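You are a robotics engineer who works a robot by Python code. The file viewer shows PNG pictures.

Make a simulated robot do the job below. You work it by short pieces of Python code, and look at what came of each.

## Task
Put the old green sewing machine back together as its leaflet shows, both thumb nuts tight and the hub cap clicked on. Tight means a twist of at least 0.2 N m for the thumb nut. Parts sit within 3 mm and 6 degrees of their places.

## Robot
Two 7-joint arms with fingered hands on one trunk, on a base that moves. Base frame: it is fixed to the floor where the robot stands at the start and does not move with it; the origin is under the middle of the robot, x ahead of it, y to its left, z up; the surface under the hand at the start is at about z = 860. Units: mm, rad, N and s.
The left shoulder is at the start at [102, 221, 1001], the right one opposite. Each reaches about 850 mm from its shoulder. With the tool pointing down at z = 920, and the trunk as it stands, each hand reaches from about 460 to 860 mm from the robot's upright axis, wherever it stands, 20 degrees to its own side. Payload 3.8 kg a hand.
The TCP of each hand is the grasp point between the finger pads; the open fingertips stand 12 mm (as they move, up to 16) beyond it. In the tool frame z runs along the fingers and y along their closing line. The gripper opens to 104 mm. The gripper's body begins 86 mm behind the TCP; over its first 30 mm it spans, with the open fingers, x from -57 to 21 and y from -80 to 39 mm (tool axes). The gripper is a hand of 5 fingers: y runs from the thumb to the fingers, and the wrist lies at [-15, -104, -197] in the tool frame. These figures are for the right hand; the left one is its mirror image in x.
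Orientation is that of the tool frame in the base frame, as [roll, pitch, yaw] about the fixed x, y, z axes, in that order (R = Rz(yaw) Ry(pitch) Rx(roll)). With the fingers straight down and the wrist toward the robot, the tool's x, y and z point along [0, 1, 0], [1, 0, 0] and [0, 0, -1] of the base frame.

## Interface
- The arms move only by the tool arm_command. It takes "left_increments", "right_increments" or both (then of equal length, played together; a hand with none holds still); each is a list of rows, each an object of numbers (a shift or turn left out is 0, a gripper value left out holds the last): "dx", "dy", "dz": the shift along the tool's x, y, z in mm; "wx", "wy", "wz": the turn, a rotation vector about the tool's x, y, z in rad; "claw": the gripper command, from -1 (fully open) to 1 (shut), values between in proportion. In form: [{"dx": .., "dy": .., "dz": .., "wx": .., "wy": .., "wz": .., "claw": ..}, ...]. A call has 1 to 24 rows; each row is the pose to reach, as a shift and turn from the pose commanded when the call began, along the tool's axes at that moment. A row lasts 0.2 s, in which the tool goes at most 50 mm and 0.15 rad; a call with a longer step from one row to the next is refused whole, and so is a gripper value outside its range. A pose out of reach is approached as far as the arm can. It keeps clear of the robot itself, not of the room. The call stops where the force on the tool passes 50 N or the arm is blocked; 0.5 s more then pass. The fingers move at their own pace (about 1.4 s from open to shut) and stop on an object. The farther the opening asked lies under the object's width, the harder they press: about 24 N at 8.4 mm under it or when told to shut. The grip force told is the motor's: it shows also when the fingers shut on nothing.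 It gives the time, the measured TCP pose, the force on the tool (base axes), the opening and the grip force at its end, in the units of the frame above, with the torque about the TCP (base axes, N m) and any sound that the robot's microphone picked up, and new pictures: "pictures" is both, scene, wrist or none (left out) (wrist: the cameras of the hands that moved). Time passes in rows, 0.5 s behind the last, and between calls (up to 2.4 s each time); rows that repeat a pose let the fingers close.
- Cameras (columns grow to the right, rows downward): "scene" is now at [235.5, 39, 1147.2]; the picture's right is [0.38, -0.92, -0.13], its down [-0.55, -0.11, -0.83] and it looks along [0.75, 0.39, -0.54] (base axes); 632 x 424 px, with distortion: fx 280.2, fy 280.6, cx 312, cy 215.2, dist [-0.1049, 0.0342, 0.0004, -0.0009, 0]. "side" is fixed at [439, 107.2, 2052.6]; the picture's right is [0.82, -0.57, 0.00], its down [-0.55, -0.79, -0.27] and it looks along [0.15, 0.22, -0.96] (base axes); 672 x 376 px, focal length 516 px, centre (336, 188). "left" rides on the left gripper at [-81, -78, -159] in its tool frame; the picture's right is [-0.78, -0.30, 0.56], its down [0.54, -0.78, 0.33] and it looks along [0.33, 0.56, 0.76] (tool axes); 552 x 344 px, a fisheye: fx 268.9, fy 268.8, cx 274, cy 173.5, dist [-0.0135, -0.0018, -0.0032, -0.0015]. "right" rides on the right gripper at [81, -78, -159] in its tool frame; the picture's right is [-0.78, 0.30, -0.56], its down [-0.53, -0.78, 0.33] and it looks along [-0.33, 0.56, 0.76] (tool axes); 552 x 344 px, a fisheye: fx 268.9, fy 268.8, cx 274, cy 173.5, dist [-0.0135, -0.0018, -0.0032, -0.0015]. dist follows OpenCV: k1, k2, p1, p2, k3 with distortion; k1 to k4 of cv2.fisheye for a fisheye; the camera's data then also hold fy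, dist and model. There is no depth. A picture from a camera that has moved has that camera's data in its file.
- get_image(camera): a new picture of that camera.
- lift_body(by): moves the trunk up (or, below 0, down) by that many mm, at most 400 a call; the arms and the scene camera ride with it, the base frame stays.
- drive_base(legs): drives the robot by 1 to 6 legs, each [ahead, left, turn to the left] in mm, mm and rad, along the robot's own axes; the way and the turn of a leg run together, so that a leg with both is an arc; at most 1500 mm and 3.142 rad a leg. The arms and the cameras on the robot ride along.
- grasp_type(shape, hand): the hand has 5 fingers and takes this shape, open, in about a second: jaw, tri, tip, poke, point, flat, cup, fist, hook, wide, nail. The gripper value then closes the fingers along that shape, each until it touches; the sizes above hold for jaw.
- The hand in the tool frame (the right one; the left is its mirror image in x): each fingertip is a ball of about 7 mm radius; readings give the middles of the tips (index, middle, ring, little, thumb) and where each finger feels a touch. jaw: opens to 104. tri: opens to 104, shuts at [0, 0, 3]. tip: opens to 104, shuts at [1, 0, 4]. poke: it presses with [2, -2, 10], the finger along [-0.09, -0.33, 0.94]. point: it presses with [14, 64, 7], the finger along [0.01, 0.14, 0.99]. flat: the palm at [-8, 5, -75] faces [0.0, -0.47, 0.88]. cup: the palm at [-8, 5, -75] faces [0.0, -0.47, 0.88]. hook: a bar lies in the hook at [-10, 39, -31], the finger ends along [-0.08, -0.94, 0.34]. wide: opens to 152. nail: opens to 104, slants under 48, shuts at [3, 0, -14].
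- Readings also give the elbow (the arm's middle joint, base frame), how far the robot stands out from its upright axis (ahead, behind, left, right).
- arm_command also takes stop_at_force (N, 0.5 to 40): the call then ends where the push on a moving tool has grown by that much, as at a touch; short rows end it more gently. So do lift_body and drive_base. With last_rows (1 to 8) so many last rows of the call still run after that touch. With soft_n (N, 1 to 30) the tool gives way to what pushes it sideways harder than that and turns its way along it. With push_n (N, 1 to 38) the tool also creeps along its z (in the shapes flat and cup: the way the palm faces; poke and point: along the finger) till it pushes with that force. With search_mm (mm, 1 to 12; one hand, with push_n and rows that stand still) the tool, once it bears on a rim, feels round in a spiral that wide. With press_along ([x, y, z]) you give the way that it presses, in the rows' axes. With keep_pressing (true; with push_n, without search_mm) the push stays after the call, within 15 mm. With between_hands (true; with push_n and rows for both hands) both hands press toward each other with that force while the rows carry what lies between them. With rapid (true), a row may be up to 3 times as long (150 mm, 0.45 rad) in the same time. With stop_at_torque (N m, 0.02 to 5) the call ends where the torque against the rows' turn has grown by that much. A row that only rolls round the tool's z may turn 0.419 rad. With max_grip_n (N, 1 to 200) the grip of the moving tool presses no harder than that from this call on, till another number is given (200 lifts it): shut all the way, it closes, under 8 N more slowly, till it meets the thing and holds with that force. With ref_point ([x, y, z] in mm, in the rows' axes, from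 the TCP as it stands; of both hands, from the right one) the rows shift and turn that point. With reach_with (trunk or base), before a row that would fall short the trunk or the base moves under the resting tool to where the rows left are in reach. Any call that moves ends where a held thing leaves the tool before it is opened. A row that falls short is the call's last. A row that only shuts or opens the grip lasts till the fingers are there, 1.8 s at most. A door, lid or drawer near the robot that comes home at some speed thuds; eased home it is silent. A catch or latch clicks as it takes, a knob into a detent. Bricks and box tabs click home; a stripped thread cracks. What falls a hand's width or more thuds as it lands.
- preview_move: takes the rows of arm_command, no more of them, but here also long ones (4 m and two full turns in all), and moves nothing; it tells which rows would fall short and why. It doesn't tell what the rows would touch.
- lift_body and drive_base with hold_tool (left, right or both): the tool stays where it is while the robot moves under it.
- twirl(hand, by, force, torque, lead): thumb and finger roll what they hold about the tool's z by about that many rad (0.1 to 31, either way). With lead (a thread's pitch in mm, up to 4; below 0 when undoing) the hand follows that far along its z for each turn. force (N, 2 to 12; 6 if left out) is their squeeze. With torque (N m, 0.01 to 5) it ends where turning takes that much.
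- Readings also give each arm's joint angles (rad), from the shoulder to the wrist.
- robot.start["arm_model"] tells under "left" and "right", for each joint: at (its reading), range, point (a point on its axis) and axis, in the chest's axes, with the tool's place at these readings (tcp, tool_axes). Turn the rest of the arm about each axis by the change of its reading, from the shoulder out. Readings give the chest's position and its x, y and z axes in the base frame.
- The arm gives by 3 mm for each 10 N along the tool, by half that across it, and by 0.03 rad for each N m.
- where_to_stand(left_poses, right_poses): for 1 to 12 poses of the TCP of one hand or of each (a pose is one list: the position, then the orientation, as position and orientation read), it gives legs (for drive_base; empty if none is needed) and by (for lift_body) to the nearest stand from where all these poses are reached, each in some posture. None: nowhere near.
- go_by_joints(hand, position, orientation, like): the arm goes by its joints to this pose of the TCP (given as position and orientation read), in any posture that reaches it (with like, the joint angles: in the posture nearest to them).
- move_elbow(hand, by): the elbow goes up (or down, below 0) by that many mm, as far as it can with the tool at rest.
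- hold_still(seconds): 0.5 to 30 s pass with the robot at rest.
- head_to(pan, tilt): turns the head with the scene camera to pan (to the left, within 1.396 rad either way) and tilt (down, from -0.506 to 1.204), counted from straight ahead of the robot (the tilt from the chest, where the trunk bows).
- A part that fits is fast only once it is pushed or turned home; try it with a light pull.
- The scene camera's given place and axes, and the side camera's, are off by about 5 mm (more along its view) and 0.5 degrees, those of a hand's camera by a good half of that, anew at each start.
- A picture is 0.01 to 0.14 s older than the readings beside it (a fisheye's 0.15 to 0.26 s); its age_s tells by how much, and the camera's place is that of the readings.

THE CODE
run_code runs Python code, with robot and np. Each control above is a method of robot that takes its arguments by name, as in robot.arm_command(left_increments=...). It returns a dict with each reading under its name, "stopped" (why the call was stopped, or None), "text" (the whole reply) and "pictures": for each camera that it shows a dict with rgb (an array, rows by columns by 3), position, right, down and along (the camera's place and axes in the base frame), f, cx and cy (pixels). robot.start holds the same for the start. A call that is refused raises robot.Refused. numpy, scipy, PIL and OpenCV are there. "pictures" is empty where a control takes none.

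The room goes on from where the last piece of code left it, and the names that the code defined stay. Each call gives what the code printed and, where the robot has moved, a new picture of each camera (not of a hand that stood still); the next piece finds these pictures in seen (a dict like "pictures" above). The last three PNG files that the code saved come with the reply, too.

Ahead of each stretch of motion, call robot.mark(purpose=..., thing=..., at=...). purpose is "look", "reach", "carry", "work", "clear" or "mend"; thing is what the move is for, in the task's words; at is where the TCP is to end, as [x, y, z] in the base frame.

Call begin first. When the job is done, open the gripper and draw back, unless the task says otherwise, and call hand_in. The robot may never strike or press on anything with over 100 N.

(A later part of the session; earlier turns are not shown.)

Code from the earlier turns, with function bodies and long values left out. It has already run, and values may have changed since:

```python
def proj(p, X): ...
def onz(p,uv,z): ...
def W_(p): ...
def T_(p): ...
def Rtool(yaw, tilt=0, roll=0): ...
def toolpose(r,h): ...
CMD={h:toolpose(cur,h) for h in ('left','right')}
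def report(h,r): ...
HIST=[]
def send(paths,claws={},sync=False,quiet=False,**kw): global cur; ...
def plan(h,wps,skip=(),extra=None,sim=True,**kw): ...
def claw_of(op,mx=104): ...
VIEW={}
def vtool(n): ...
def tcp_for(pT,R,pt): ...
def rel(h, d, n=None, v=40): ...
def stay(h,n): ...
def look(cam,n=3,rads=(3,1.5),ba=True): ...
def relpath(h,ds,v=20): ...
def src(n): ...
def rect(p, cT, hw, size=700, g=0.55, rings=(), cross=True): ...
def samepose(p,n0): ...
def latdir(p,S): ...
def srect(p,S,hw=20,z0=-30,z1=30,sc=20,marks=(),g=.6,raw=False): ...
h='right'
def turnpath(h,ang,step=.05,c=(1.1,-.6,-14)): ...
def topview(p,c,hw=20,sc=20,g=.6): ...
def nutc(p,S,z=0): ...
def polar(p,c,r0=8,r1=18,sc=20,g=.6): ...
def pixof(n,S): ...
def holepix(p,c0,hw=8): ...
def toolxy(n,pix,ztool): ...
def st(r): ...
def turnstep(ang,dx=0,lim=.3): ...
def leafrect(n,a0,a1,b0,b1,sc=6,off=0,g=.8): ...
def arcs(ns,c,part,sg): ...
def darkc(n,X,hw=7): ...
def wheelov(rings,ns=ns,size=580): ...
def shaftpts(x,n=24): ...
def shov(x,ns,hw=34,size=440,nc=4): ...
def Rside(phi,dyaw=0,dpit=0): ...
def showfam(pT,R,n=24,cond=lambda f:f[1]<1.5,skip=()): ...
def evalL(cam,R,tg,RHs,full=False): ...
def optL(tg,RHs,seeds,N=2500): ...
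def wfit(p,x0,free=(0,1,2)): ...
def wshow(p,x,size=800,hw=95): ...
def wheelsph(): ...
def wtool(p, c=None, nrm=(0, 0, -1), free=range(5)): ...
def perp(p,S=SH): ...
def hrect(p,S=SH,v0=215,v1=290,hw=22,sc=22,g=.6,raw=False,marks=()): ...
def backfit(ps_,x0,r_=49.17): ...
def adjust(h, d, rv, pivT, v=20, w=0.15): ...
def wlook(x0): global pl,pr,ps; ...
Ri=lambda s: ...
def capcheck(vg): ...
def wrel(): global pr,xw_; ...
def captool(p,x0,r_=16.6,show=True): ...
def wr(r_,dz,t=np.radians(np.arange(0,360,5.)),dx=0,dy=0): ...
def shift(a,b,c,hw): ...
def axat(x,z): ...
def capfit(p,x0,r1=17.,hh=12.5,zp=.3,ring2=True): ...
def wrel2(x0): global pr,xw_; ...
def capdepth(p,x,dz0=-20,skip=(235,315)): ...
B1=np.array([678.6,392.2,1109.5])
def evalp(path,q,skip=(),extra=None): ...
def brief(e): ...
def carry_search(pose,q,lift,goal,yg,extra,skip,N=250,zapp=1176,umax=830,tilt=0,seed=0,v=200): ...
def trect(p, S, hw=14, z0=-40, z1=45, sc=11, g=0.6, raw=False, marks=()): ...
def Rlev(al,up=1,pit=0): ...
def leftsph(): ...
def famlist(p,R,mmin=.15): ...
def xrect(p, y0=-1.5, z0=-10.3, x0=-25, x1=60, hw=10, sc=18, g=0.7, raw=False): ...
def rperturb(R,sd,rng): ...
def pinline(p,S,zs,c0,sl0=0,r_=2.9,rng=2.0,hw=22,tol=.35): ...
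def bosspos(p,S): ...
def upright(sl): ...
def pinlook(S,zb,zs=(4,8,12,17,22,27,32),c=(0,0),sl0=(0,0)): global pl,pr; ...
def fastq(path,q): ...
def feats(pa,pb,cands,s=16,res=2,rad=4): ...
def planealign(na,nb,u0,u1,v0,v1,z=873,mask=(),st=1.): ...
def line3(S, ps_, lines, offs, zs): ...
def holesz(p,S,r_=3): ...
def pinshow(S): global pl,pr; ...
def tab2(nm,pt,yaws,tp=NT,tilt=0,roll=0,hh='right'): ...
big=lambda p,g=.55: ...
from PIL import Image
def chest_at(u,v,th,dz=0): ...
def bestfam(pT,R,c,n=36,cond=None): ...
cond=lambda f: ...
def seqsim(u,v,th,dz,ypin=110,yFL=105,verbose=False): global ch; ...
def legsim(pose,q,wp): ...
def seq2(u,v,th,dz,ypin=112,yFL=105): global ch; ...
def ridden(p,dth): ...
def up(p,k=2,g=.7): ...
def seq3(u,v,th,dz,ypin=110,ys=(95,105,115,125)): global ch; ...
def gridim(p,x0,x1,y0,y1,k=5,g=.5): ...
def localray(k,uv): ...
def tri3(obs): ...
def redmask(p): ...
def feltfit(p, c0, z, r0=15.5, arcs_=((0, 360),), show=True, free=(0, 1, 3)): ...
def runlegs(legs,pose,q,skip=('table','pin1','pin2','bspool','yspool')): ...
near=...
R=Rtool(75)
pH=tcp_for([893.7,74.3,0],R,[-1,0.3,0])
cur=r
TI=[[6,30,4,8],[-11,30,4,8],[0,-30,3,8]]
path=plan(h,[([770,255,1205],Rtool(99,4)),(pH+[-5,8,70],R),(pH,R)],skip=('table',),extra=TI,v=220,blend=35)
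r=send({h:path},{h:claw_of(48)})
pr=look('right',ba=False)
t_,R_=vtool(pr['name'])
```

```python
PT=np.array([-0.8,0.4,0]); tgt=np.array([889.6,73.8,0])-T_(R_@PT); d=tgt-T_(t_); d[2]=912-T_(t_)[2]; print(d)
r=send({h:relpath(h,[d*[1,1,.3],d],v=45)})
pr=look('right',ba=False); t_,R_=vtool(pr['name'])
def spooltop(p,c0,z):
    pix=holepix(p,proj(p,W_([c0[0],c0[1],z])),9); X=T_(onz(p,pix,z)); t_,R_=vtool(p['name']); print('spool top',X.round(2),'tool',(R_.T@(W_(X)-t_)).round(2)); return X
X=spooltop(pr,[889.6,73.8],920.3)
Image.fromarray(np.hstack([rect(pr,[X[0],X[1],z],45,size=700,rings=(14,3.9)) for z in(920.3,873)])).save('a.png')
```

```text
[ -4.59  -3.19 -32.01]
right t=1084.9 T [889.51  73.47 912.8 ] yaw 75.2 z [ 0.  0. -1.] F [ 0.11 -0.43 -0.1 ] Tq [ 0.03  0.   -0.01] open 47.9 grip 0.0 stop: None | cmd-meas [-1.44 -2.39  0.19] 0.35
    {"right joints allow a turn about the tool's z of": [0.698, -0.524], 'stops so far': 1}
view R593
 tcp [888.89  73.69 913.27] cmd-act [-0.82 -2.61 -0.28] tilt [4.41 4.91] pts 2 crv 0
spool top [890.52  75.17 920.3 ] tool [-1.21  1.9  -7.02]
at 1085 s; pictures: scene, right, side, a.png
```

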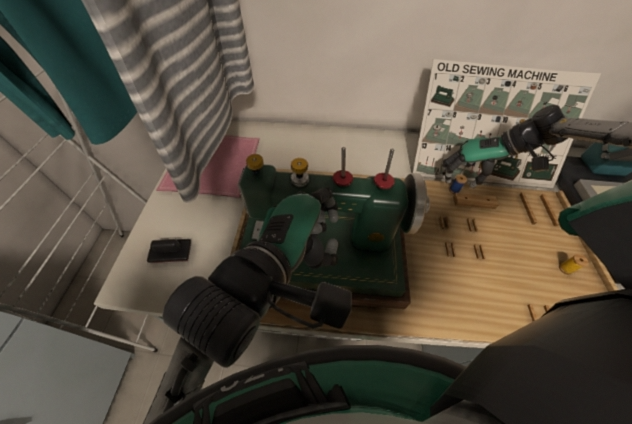

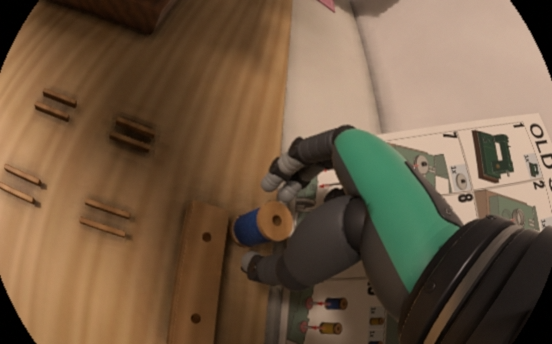

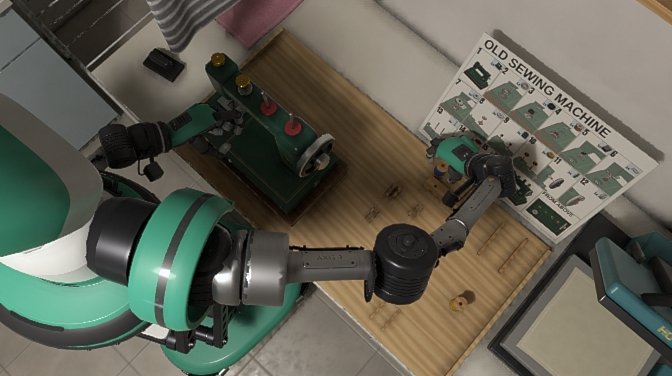

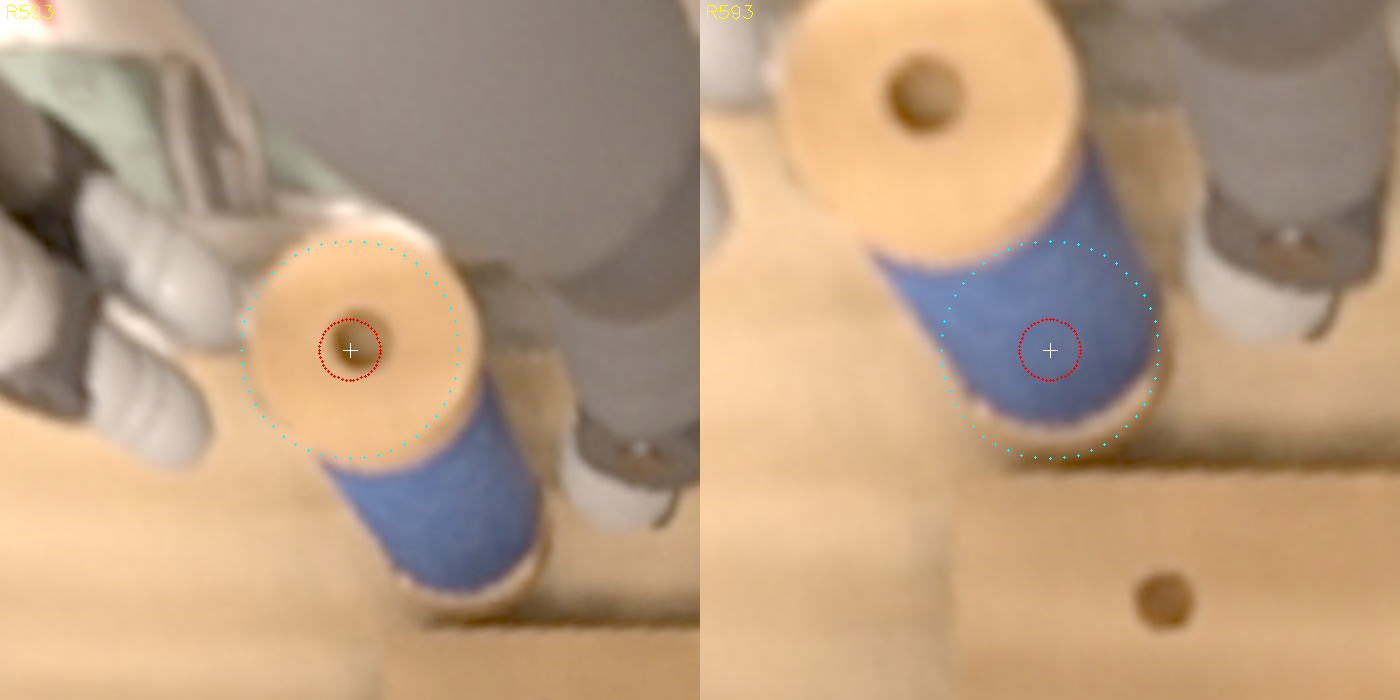

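```python
r=send({h:stay(h,4)},{h:1.0},max_grip_n=6); print(r['right_fingertips'])
pr=look('right',ba=False); t_,R_=vtool(pr['name'])
Image.fromarray(np.hstack([rect(pr,[891,74,z],45,size=600,rings=(14,3.9)) for z in(920.3,873)])).save('a.png')
```

```text
right t=1087.0 T [889.58  73.77 912.7 ] yaw 75.1 z [ 0.01  0.01 -1.  ] F [ 0.29 -0.07  0.6 ] Tq [-0.05 -0.02  0.03] open 20.0 grip 6.1 stop: None | cmd-meas [-1.51 -2.68  0.29] 0.48
    {'left_mean force': [0.06, 0.07, 0.02], 'right_mean force': [-0.03, 0.15, 0.14], 'right_touch': [[5.2, 11.8, 4.2], [-7.0, 13.4, 5.0], None, None, [0.4, -14.2, 2.2]], "right joints allow a turn about the tool's z of": [0.698, -0.524], 'stops so far': 1}
[[9.1, 16.2, 4.9], [-9.4, 17.6, 4.2], [-25.2, -7.1, -62.7], [-36.4, -6.5, -68.1], [0.0, -19.7, 3.6]]
view R594
 tcp [888.93  73.89 913.21] cmd-act [-0.86 -2.81 -0.22] tilt [4.45 6.29] pts 2 crv 0
at 1087 s; pictures: scene, right, side, a.png
```

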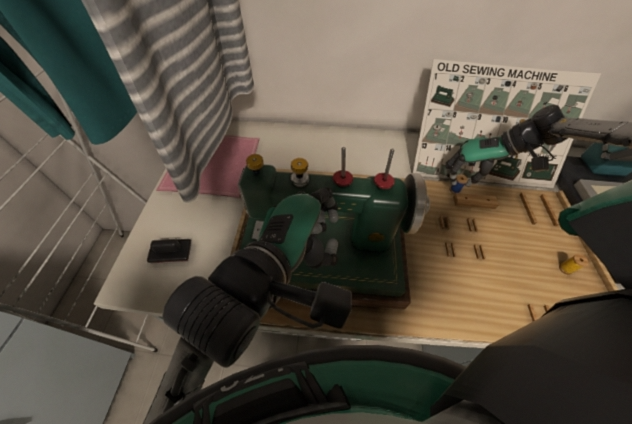

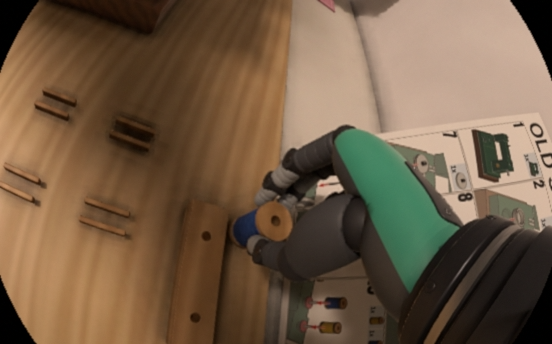

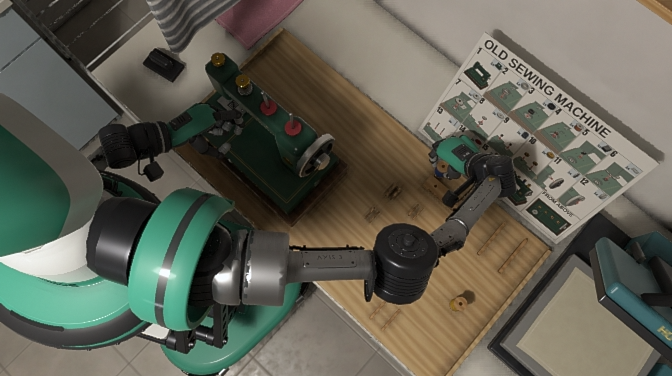

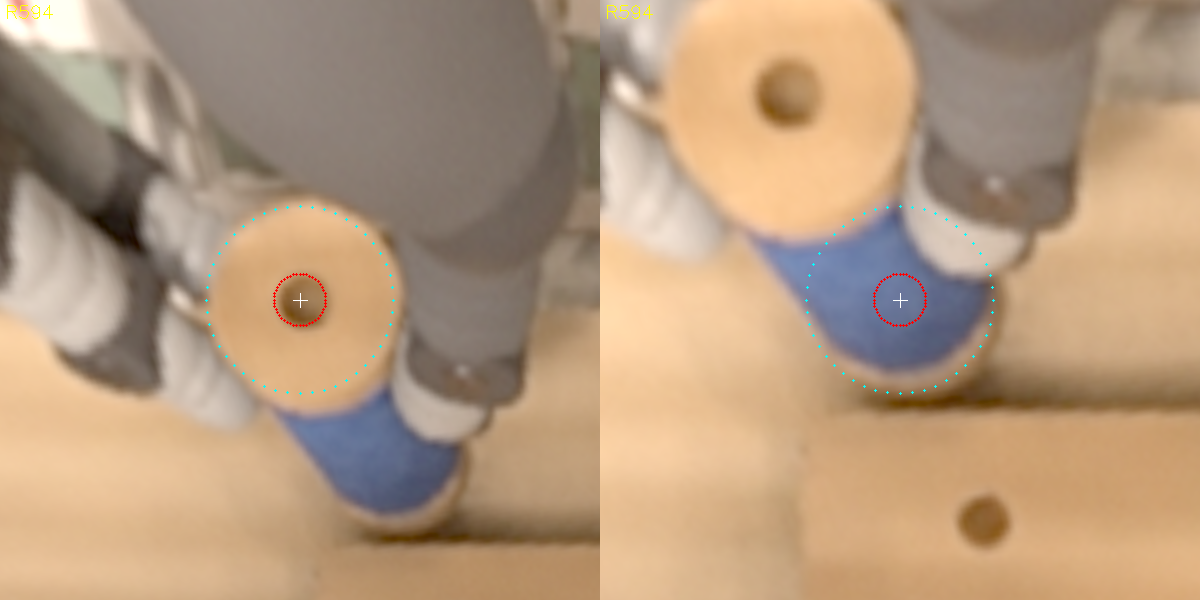

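```python
robot.mark(purpose='carry',thing='blue spool to the left spool pin',at=W_([679,392,1152]).round().tolist())
r=send({h:relpath(h,[[0,0,40]],v=60)})
pr=look('right',ba=False); t_,R_=vtool(pr['name']); zt=T_(t_)[2]+7.1
Image.fromarray(np.hstack([rect(pr,[T_(t_)[0]+2,T_(t_)[1],z],45,size=600,rings=(14,3.9)) for z in(zt,zt-47.3)])).save('a.png')
SP=[[0,0,z,15] for z in(0,12,26)]
R=Rtool(104); g=tcp_for([681,397.5,0],R,[-1,0,0]); g[2]=1222
path=plan(h,[([885,85,1010],Rtool(77)),([810,225,1190],Rtool(98)),(g+[35,-15,22],R),(g,R)],skip=('table','pin1','bspool'),extra=SP,v=190,blend=35)
```

```text
right t=1088.4 T [887.36  73.04 953.4 ] yaw 75.1 z [ 0.01  0.01 -1.  ] F [0.09 0.39 0.  ] Tq [-0.01  0.03 -0.01] open 19.2 grip 6.0 stop: None | cmd-meas [ 0.71 -1.96 -0.41] 0.53
    {'right_touch': [[4.5, 11.8, 4.6], [-7.1, 13.2, 4.5], None, None, [1.2, -14.0, 2.8]], "right joints allow a turn about the tool's z of": [0.698, -0.698], 'stops so far': 1}
view R595
 tcp [888.02  73.82 952.91] cmd-act [ 0.05 -2.74  0.08] tilt [5.96 5.24] pts 2 crv 0
 sim right rows 17 ik True hand (30.9, 'block', 30, 0) arm (176.8, 'rack', 11, 8) jmargin 0.38 elbow [ 600.    4. 1337.] q [ 1.65  1.33 -1.34  2.13 -1.07  1.25  2.59]
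 preview: every row is in reach
at 1088 s; pictures: scene, right, side, a.png
```

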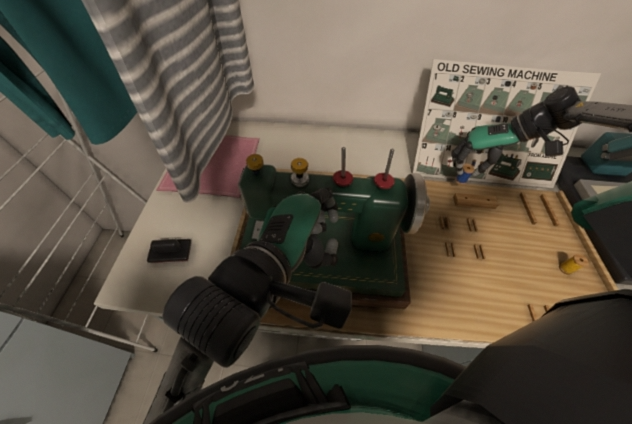

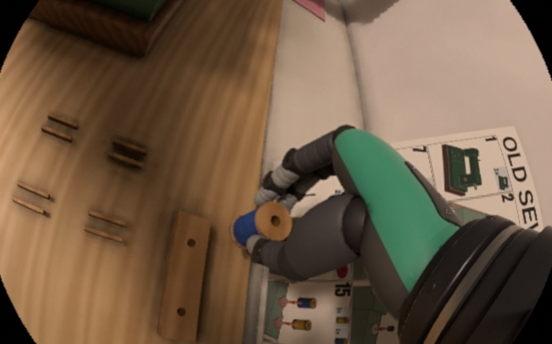

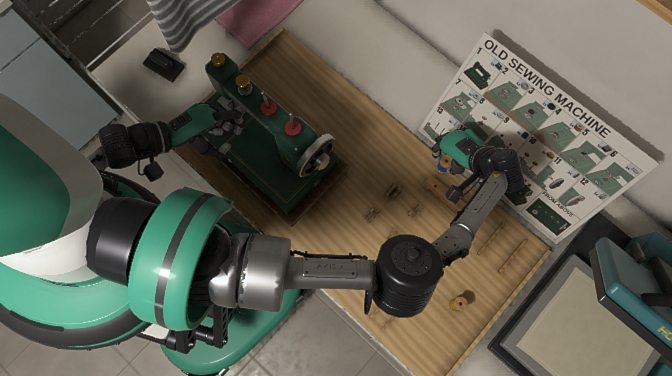

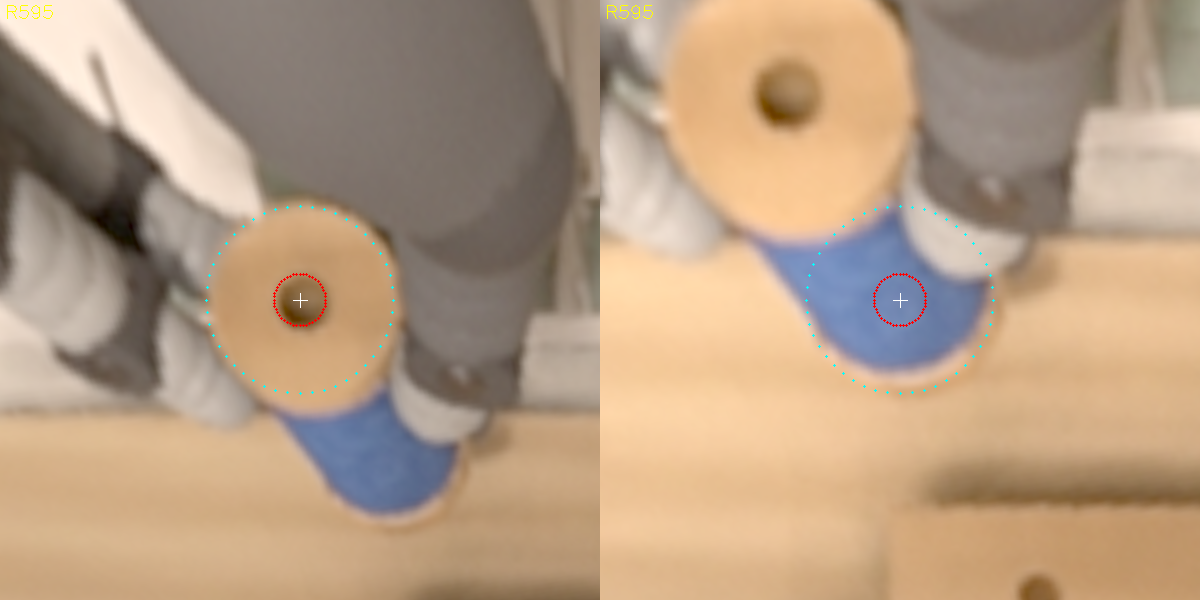

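```python
r=send({h:path}); print(r.get('heard'),r['right_joint angles'])
pr=look('right',ba=False); pl=look('left',ba=False); samepose(pl,'L568'); S=B1+[0,0,64]
Image.fromarray(np.hstack([srect(pl,S,28,-25,62,11),srect(pr,S,28,-75,85,6)[:957]])).save('a.png'); print(latdir(pl,S),latdir(pr,S))
```

```text
right t=1092.3 T [ 679.46  399.13 1222.3 ] yaw 103.9 z [ 0.  0. -1.] F [-0.34 -0.13  0.5 ] Tq [-0.06  0.01  0.  ] open 19.1 grip 5.9 stop: None | cmd-meas [ 0.57 -1.87 -0.3 ] 0.2
    {'right_touch': [[5.3, 11.9, 3.9], [-6.7, 12.5, 3.5], None, None, [1.8, -14.4, 2.6]], "right joints allow a turn about the tool's z of": [0.349, -5.585], 'stops so far': 1}
None [1.667, 1.325, -1.356, 2.135, -1.066, 1.248, 2.599]
view R596
 tcp [ 679.05  399.6  1222.48] cmd-act [ 0.98 -2.34 -0.48] tilt [1.62 1.15] pts 1 crv 0
view L597
 tcp [ 589.12  400.21 1088.12] cmd-act [ 0.59 -0.82  0.18] tilt [ 367.15 -498.1 ] pts 12 crv 36
[-0.05 -1.    0.  ] [ 0.83 -0.55  0.  ]
at 1092 s; pictures: scene, right, side, a.png
```

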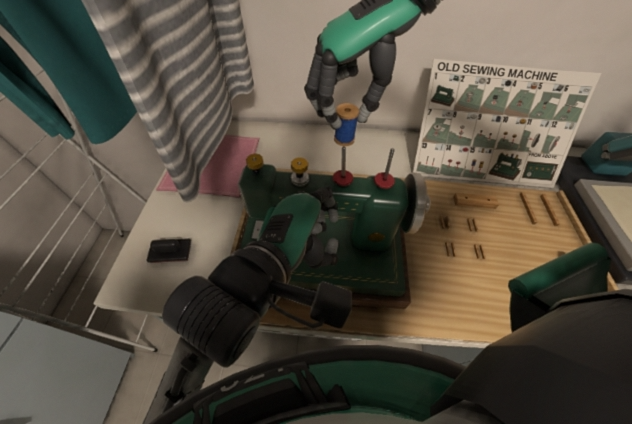

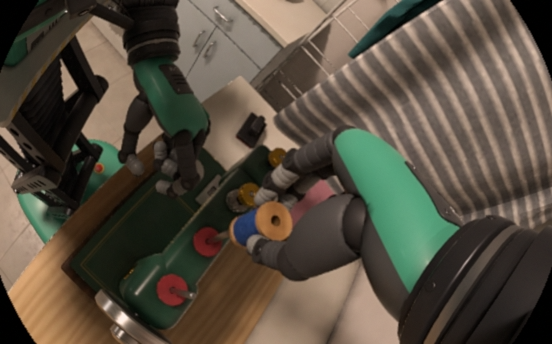

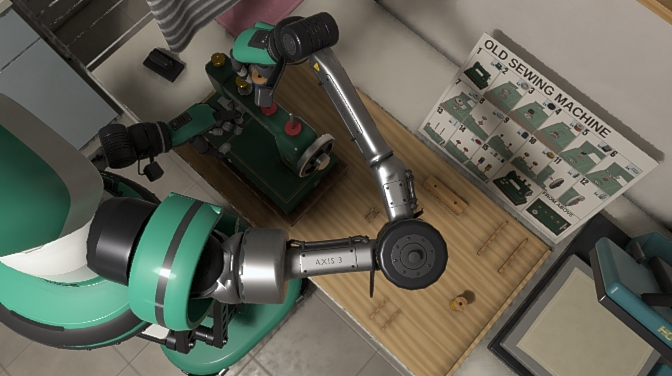

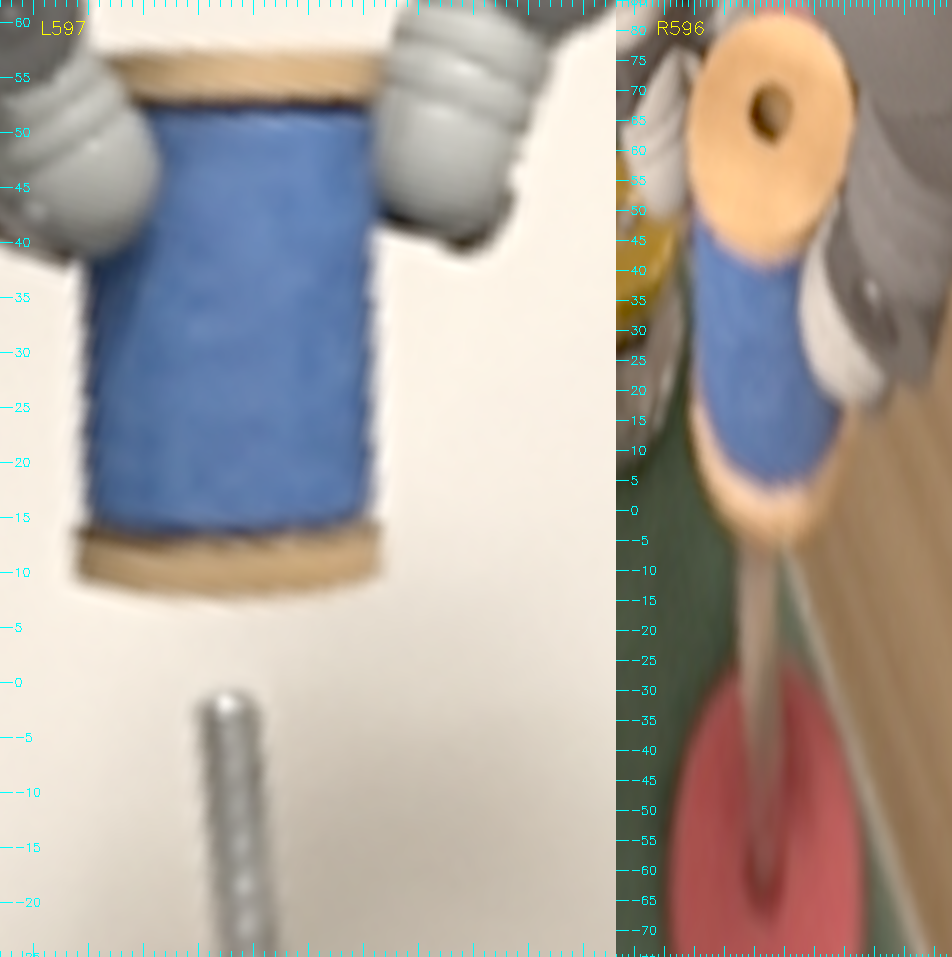

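```python
r=send({h:relpath(h,[[-2.4,0.1,-7.5]],v=16)})
pr=look('right',ba=False); pl=look('left',ba=False); samepose(pl,'L568')
Image.fromarray(np.hstack([srect(pl,S,24,-25,25,17),srect(pr,S,24,-50,35,10)])).save('a.png')
```

```text
right t=1093.4 T [ 678.55  400.05 1214.7 ] yaw 103.9 z [-0.  0. -1.] F [ 0.33  0.54 -0.8 ] Tq [-0.04 -0.    0.02] open 19.1 grip 6.0 stop: None | cmd-meas [-0.92 -2.7  -0.2 ] 0.16
    {'right_touch': [[5.3, 12.6, 3.6], [-7.2, 13.6, 3.7], None, None, [1.2, -14.3, 4.4]], "right joints allow a turn about the tool's z of": [0.349, -5.585], 'stops so far': 1}
view R598
 tcp [ 677.69  399.5  1214.27] cmd-act [-0.06 -2.14  0.23] tilt [-0.29  1.72] pts 1 crv 0
view L599
 tcp [ 588.88  400.1  1087.95] cmd-act [ 0.84 -0.7   0.35] tilt [ 366.86 -498.2 ] pts 13 crv 23
at 1093 s; pictures: scene, right, side, a.png
```

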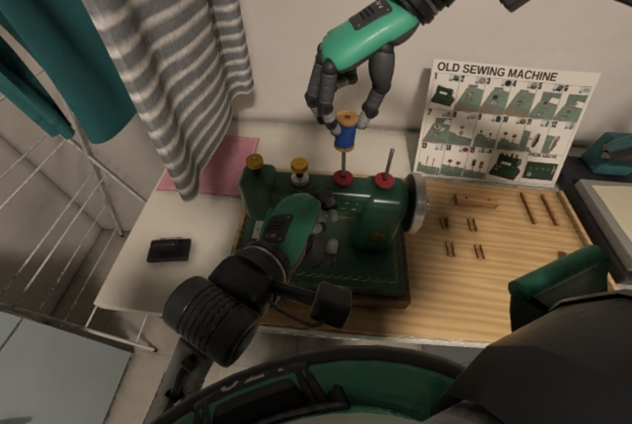

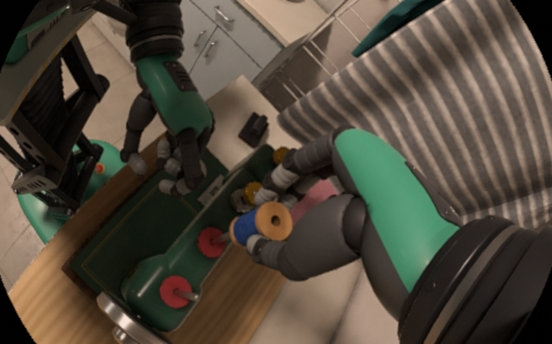

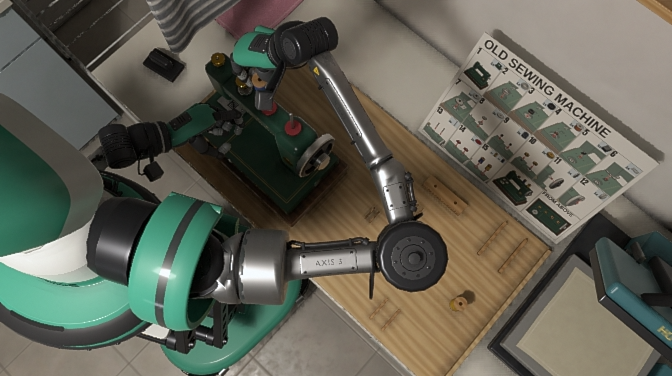

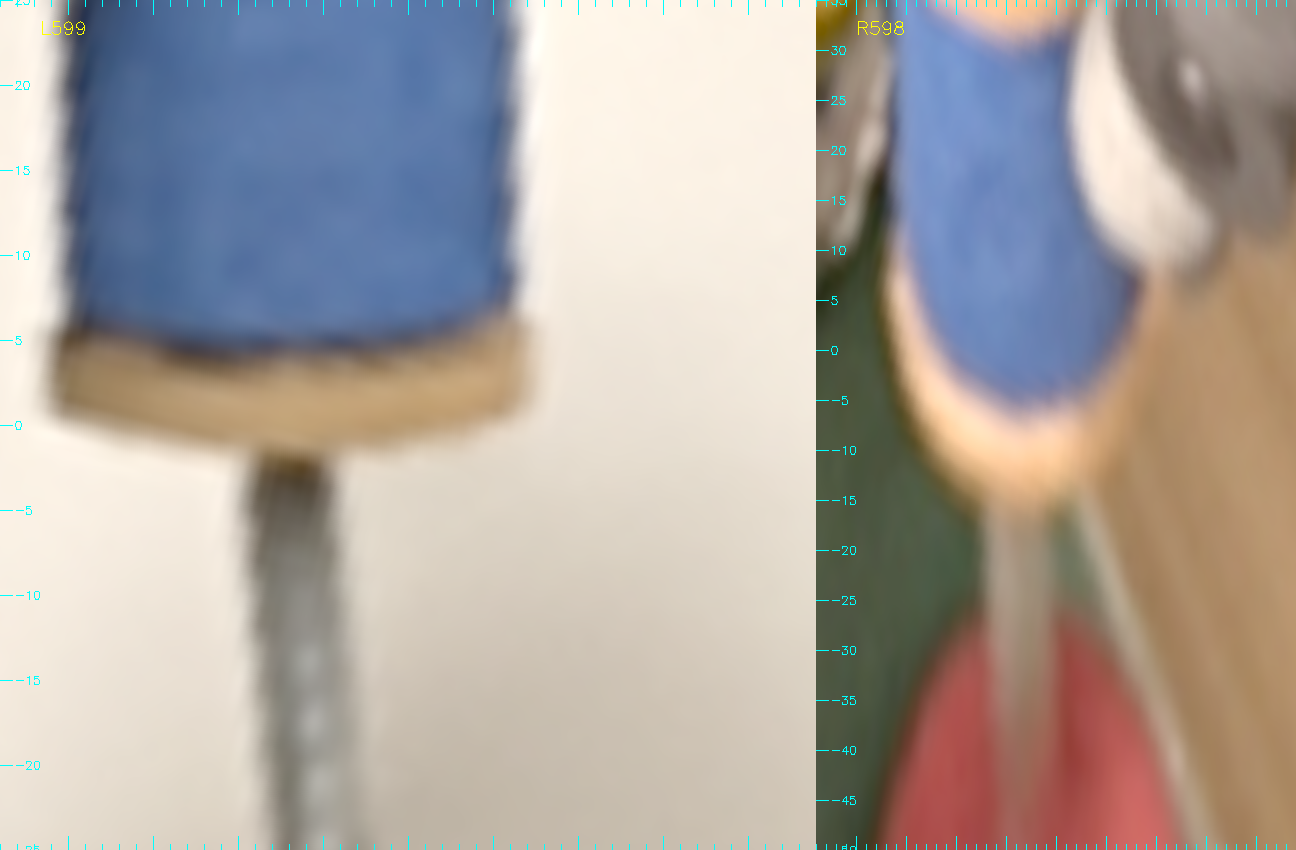

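```python
r=send({h:[(CMD[h][0]+W_([-0.6,0.1,-z]),CMD[h][1]) for z in (1.5,3.5,6,9,12)]},stop_at_force=2.2)
pr=look('right',ba=False); pl=look('left',ba=False); samepose(pl,'L568')
Image.fromarray(np.hstack([srect(pl,S,28,-75,50,7),srect(pr,S,28,-75,50,7)])).save('a.png')
```

```text
right t=1094.6 T [ 677.76  398.39 1212.8 ] yaw 103.9 z [ 0.  0. -1.] F [-0.11  0.43  0.2 ] Tq [ 0.01 -0.02  0.01] open 19.1 grip 6.2 stop: stopped in row 3 (right hand): the force on the tool changed by as much as was asked; the commanded pose now lies on the row's line, as far along as the tool got | cmd-meas [ -0.73  -0.93 -10.3 ] 0.2
    {'right_touch': [[5.2, 11.9, 3.9], [-8.1, 12.7, 4.5], None, None, [0.0, -13.3, 2.5]], "right joints allow a turn about the tool's z of": [0.349, -5.585], 'stops so far': 1, 'stopped in row 3 (right hand)': "the force on the tool changed by as much as was asked; the commanded pose now lies on the row's line, as far along as the tool got"}
view R600
 tcp [ 677.75  399.22 1212.67] cmd-act [ 0.01 -0.83  0.13] tilt [1.28 2.38] pts 1 crv 0
view L601
 tcp [ 588.94  400.11 1087.92] cmd-act [ 0.78 -0.72  0.38] tilt [ 366.83 -498.23] pts 13 crv 26
at 1095 s; pictures: scene, side, a.png
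```

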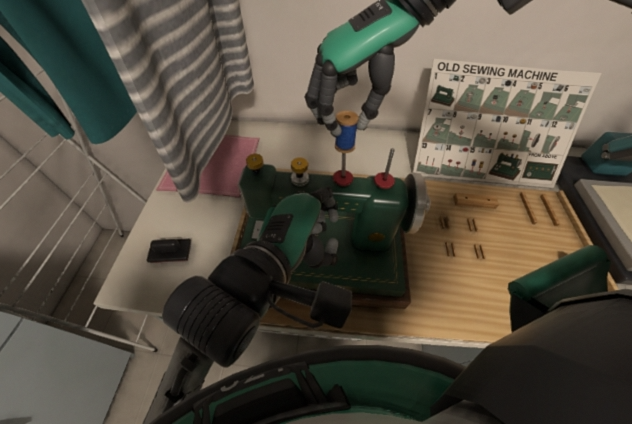

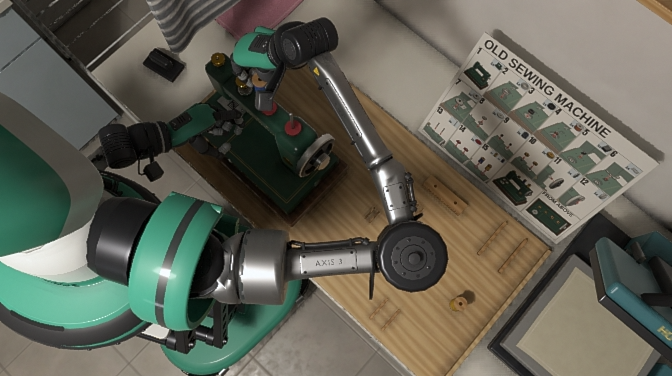

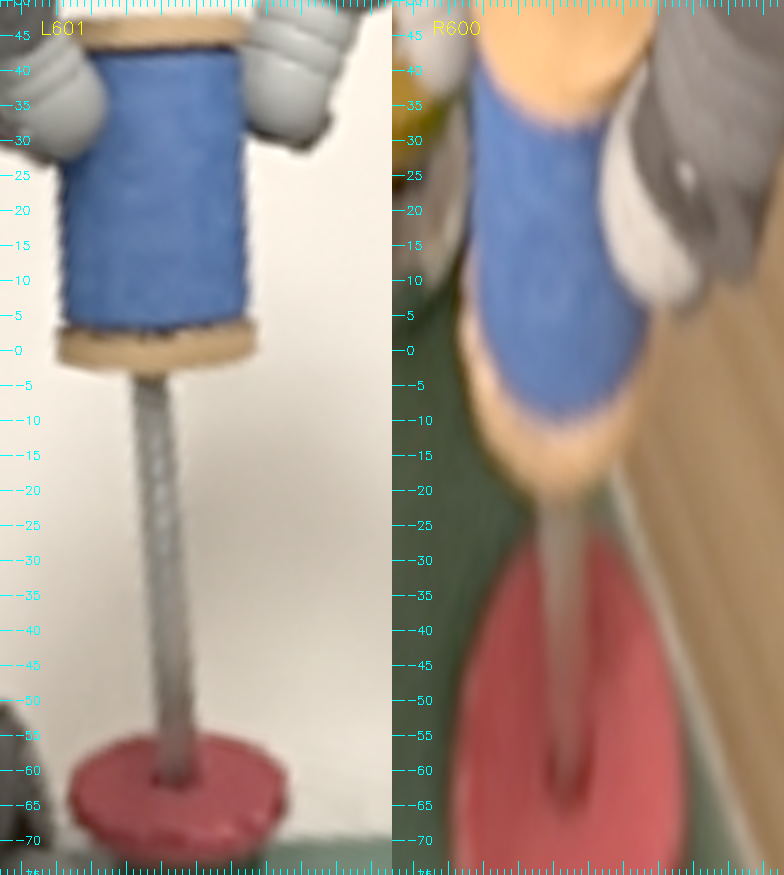

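```python
Image.fromarray(np.vstack([np.hstack([srect(VIEW[a],S,22,-14,14,18),srect(VIEW[b],S,22,-34,22,9),srect(VIEW[b],S,22,25,81,9)]) for a,b in (('L599','R598'),('L601','R600'))])).save('a.png')
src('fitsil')
```

```text
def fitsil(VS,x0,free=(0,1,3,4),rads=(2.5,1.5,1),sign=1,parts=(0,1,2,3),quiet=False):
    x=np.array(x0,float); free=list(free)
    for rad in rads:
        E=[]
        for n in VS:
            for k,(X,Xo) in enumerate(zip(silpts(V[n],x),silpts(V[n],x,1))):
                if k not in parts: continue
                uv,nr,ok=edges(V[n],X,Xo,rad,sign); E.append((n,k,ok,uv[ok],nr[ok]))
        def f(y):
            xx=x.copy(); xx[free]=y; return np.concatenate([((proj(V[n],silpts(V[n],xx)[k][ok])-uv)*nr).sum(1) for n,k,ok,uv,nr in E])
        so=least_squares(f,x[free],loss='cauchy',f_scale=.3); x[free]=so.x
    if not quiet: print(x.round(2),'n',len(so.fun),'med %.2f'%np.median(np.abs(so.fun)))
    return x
at 1095 s; pictures: a.png
```

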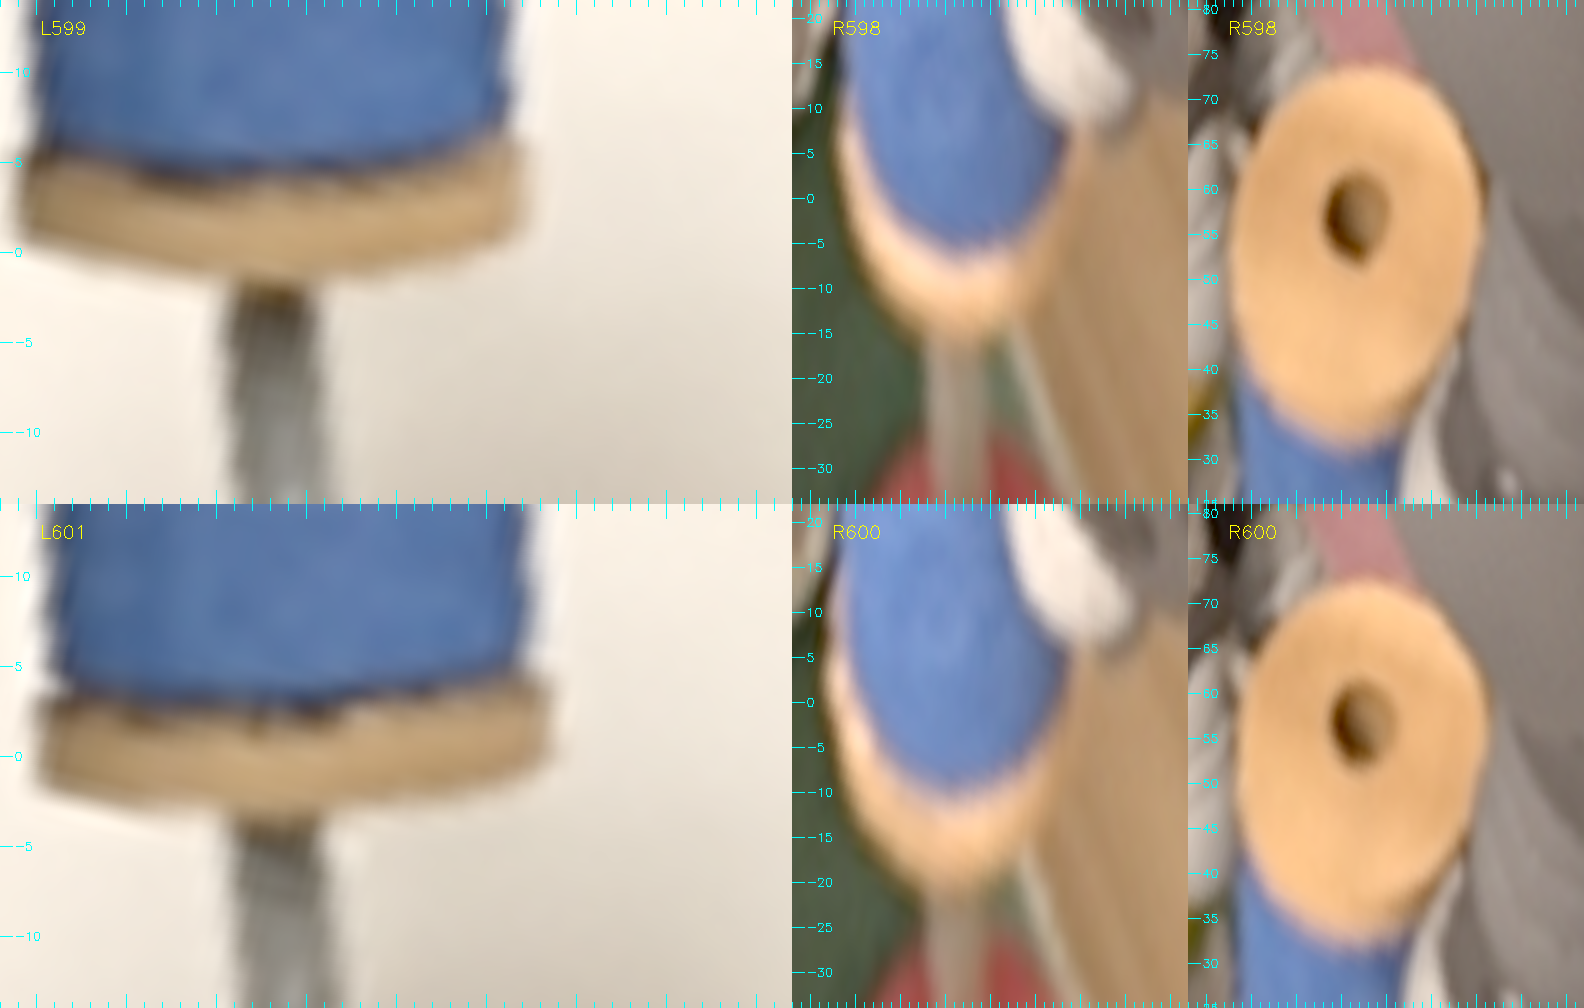

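```python
r=send({h:rel(h,[1.4,1.4,0.2],n=2)})
pr=look('right',ba=False); pl=look('left',ba=False); samepose(pl,'L568')
Image.fromarray(np.hstack([srect(pl,S,22,-14,14,18),srect(pr,S,22,-34,22,9),srect(pr,S,22,25,81,9)])).save('a.png')
```

```text
right t=1095.3 T [ 678.92  400.79 1216.3 ] yaw 103.9 z [-0.  0. -1.] F [-0.1 -0.9 -0.1] Tq [0.   0.   0.01] open 19.1 grip 5.9 stop: None | cmd-meas [ 0.24 -1.   -3.3 ] 0.11
    {'right_touch': [[4.4, 12.1, 3.6], [-7.4, 12.8, 4.6], None, None, [0.1, -14.8, 3.3]], "right joints allow a turn about the tool's z of": [0.349, -5.585], 'stops so far': 1}
view R602
 tcp [ 679.31  400.36 1214.88] cmd-act [-0.15 -0.57 -1.88] tilt [0.85 1.19] pts 1 crv 0
view L603
 tcp [ 588.88  400.14 1087.96] cmd-act [ 0.84 -0.74  0.34] tilt [ 366.87 -498.23] pts 13 crv 16
at 1095 s; pictures: scene, side, a.png
```

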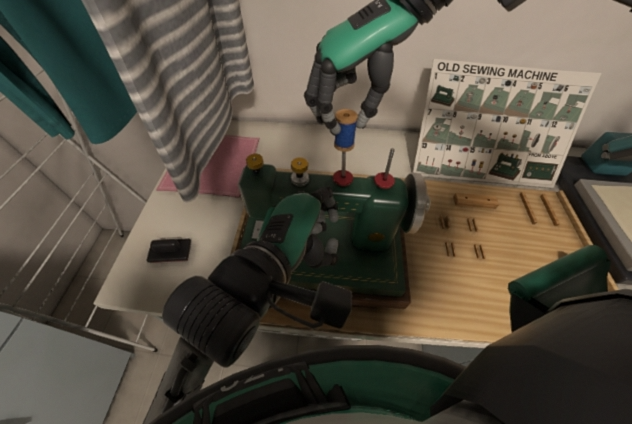

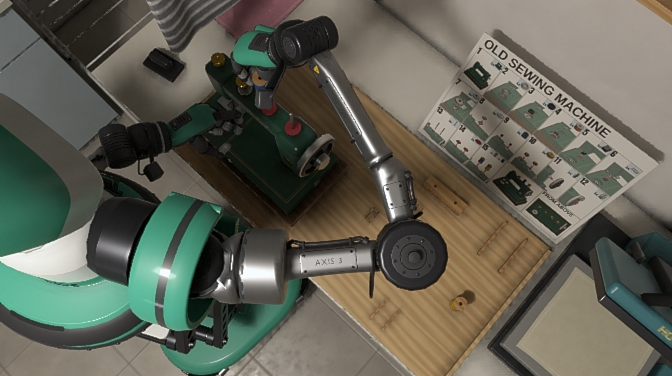

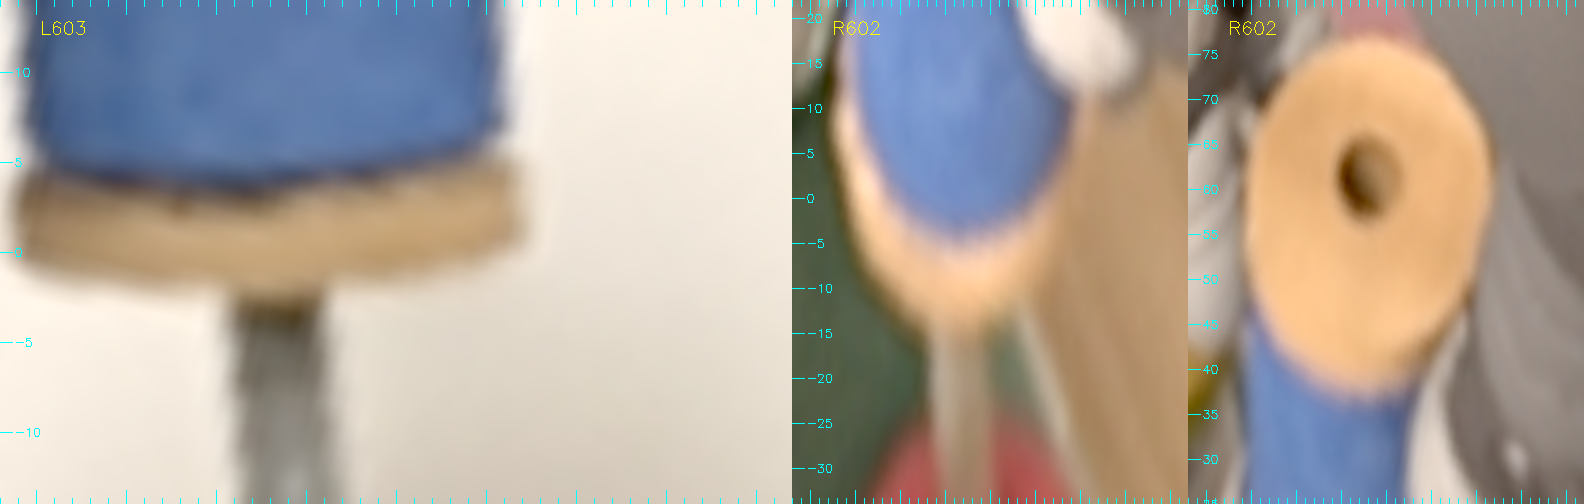

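```python
r=send({h:[(CMD[h][0]+W_([0.0,0.0,-z]),CMD[h][1]) for z in (1,2,3.5,5.5,8,11)]},stop_at_force=2.2)
pr=look('right',ba=False); pl=look('left',ba=False); samepose(pl,'L568')
Image.fromarray(np.hstack([srect(pl,S,28,-75,50,7),srect(pr,S,28,-75,50,7)])).save('a.png')
```

```text
right t=1096.8 T [ 677.71  401.78 1211.9 ] yaw 103.9 z [-0.  0. -1.] F [0.24 0.15 0.3 ] Tq [-0.    0.04 -0.01] open 19.1 grip 5.9 stop: stopped in row 5 (right hand): the force on the tool changed by as much as was asked; the commanded pose now lies on the row's line, as far along as the tool got | cmd-meas [ 1.45 -2.   -9.9 ] 0.11
    {'right_touch': [[4.7, 11.5, 4.2], [-8.1, 12.7, 3.6], None, None, [0.0, -14.2, 3.0]], "right joints allow a turn about the tool's z of": [0.349, -5.585], 'stops so far': 1, 'stopped in row 5 (right hand)': "the force on the tool changed by as much as was asked; the commanded pose now lies on the row's line, as far along as the tool got"}
view R604
 tcp [ 677.93  401.33 1211.97] cmd-act [-0.22  0.46 -0.07] tilt [-0.45  2.16] pts 1 crv 0
view L605
 tcp [ 588.94  400.12 1087.92] cmd-act [ 0.78 -0.72  0.38] tilt [ 366.85 -498.21] pts 13 crv 28
at 1097 s; pictures: scene, side, a.png
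```

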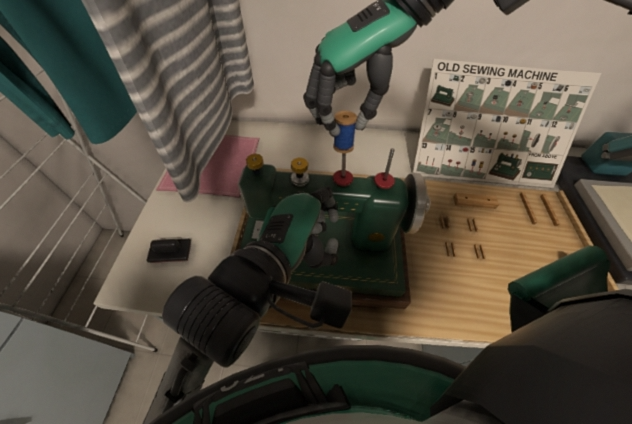

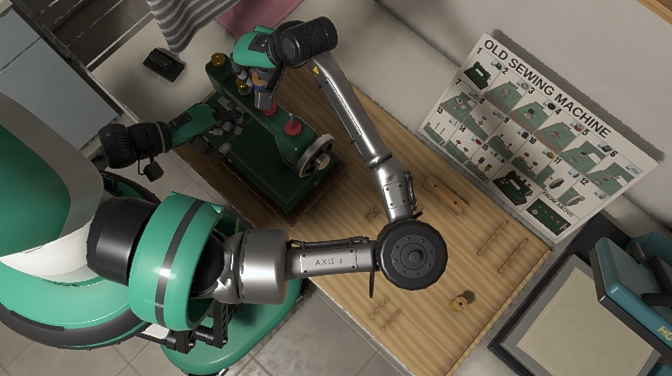

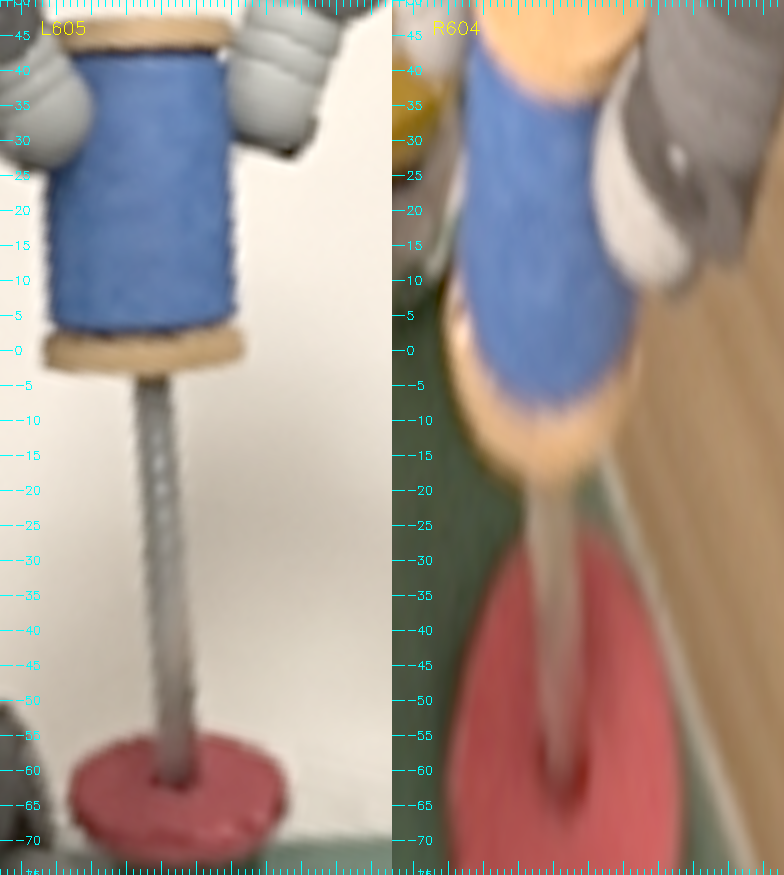

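```python
Image.fromarray(np.hstack([srect(pl,S,24,-70,52,8),srect(pr,S,24,-40,82,8),srect(pr,S,24,-100,22,8)])).save('a.png')
a=pinline(pl,S,np.arange(-50,-6,5.),-3.,-.07); b=pinline(pr,S,np.arange(-44,-22,3.),-4.,-.03,r_=2.9)
print(T_(np.array(pr['position'])))
```

```text
L605 line c(z=0) -6.68 slope -0.072 r 2.75 res [-0.01  0.02 -0.04  0.05  0.04 -0.02 -0.18 -0.04  0.09]
R604 line c(z=0) -7.13 slope -0.073 r 3.25 res [ 0.02  0.09 -0.21 -0.09 -0.17  0.18  0.35 -0.  ]
[ 618.29  303.93 1373.43]
at 1097 s; pictures: a.png
```

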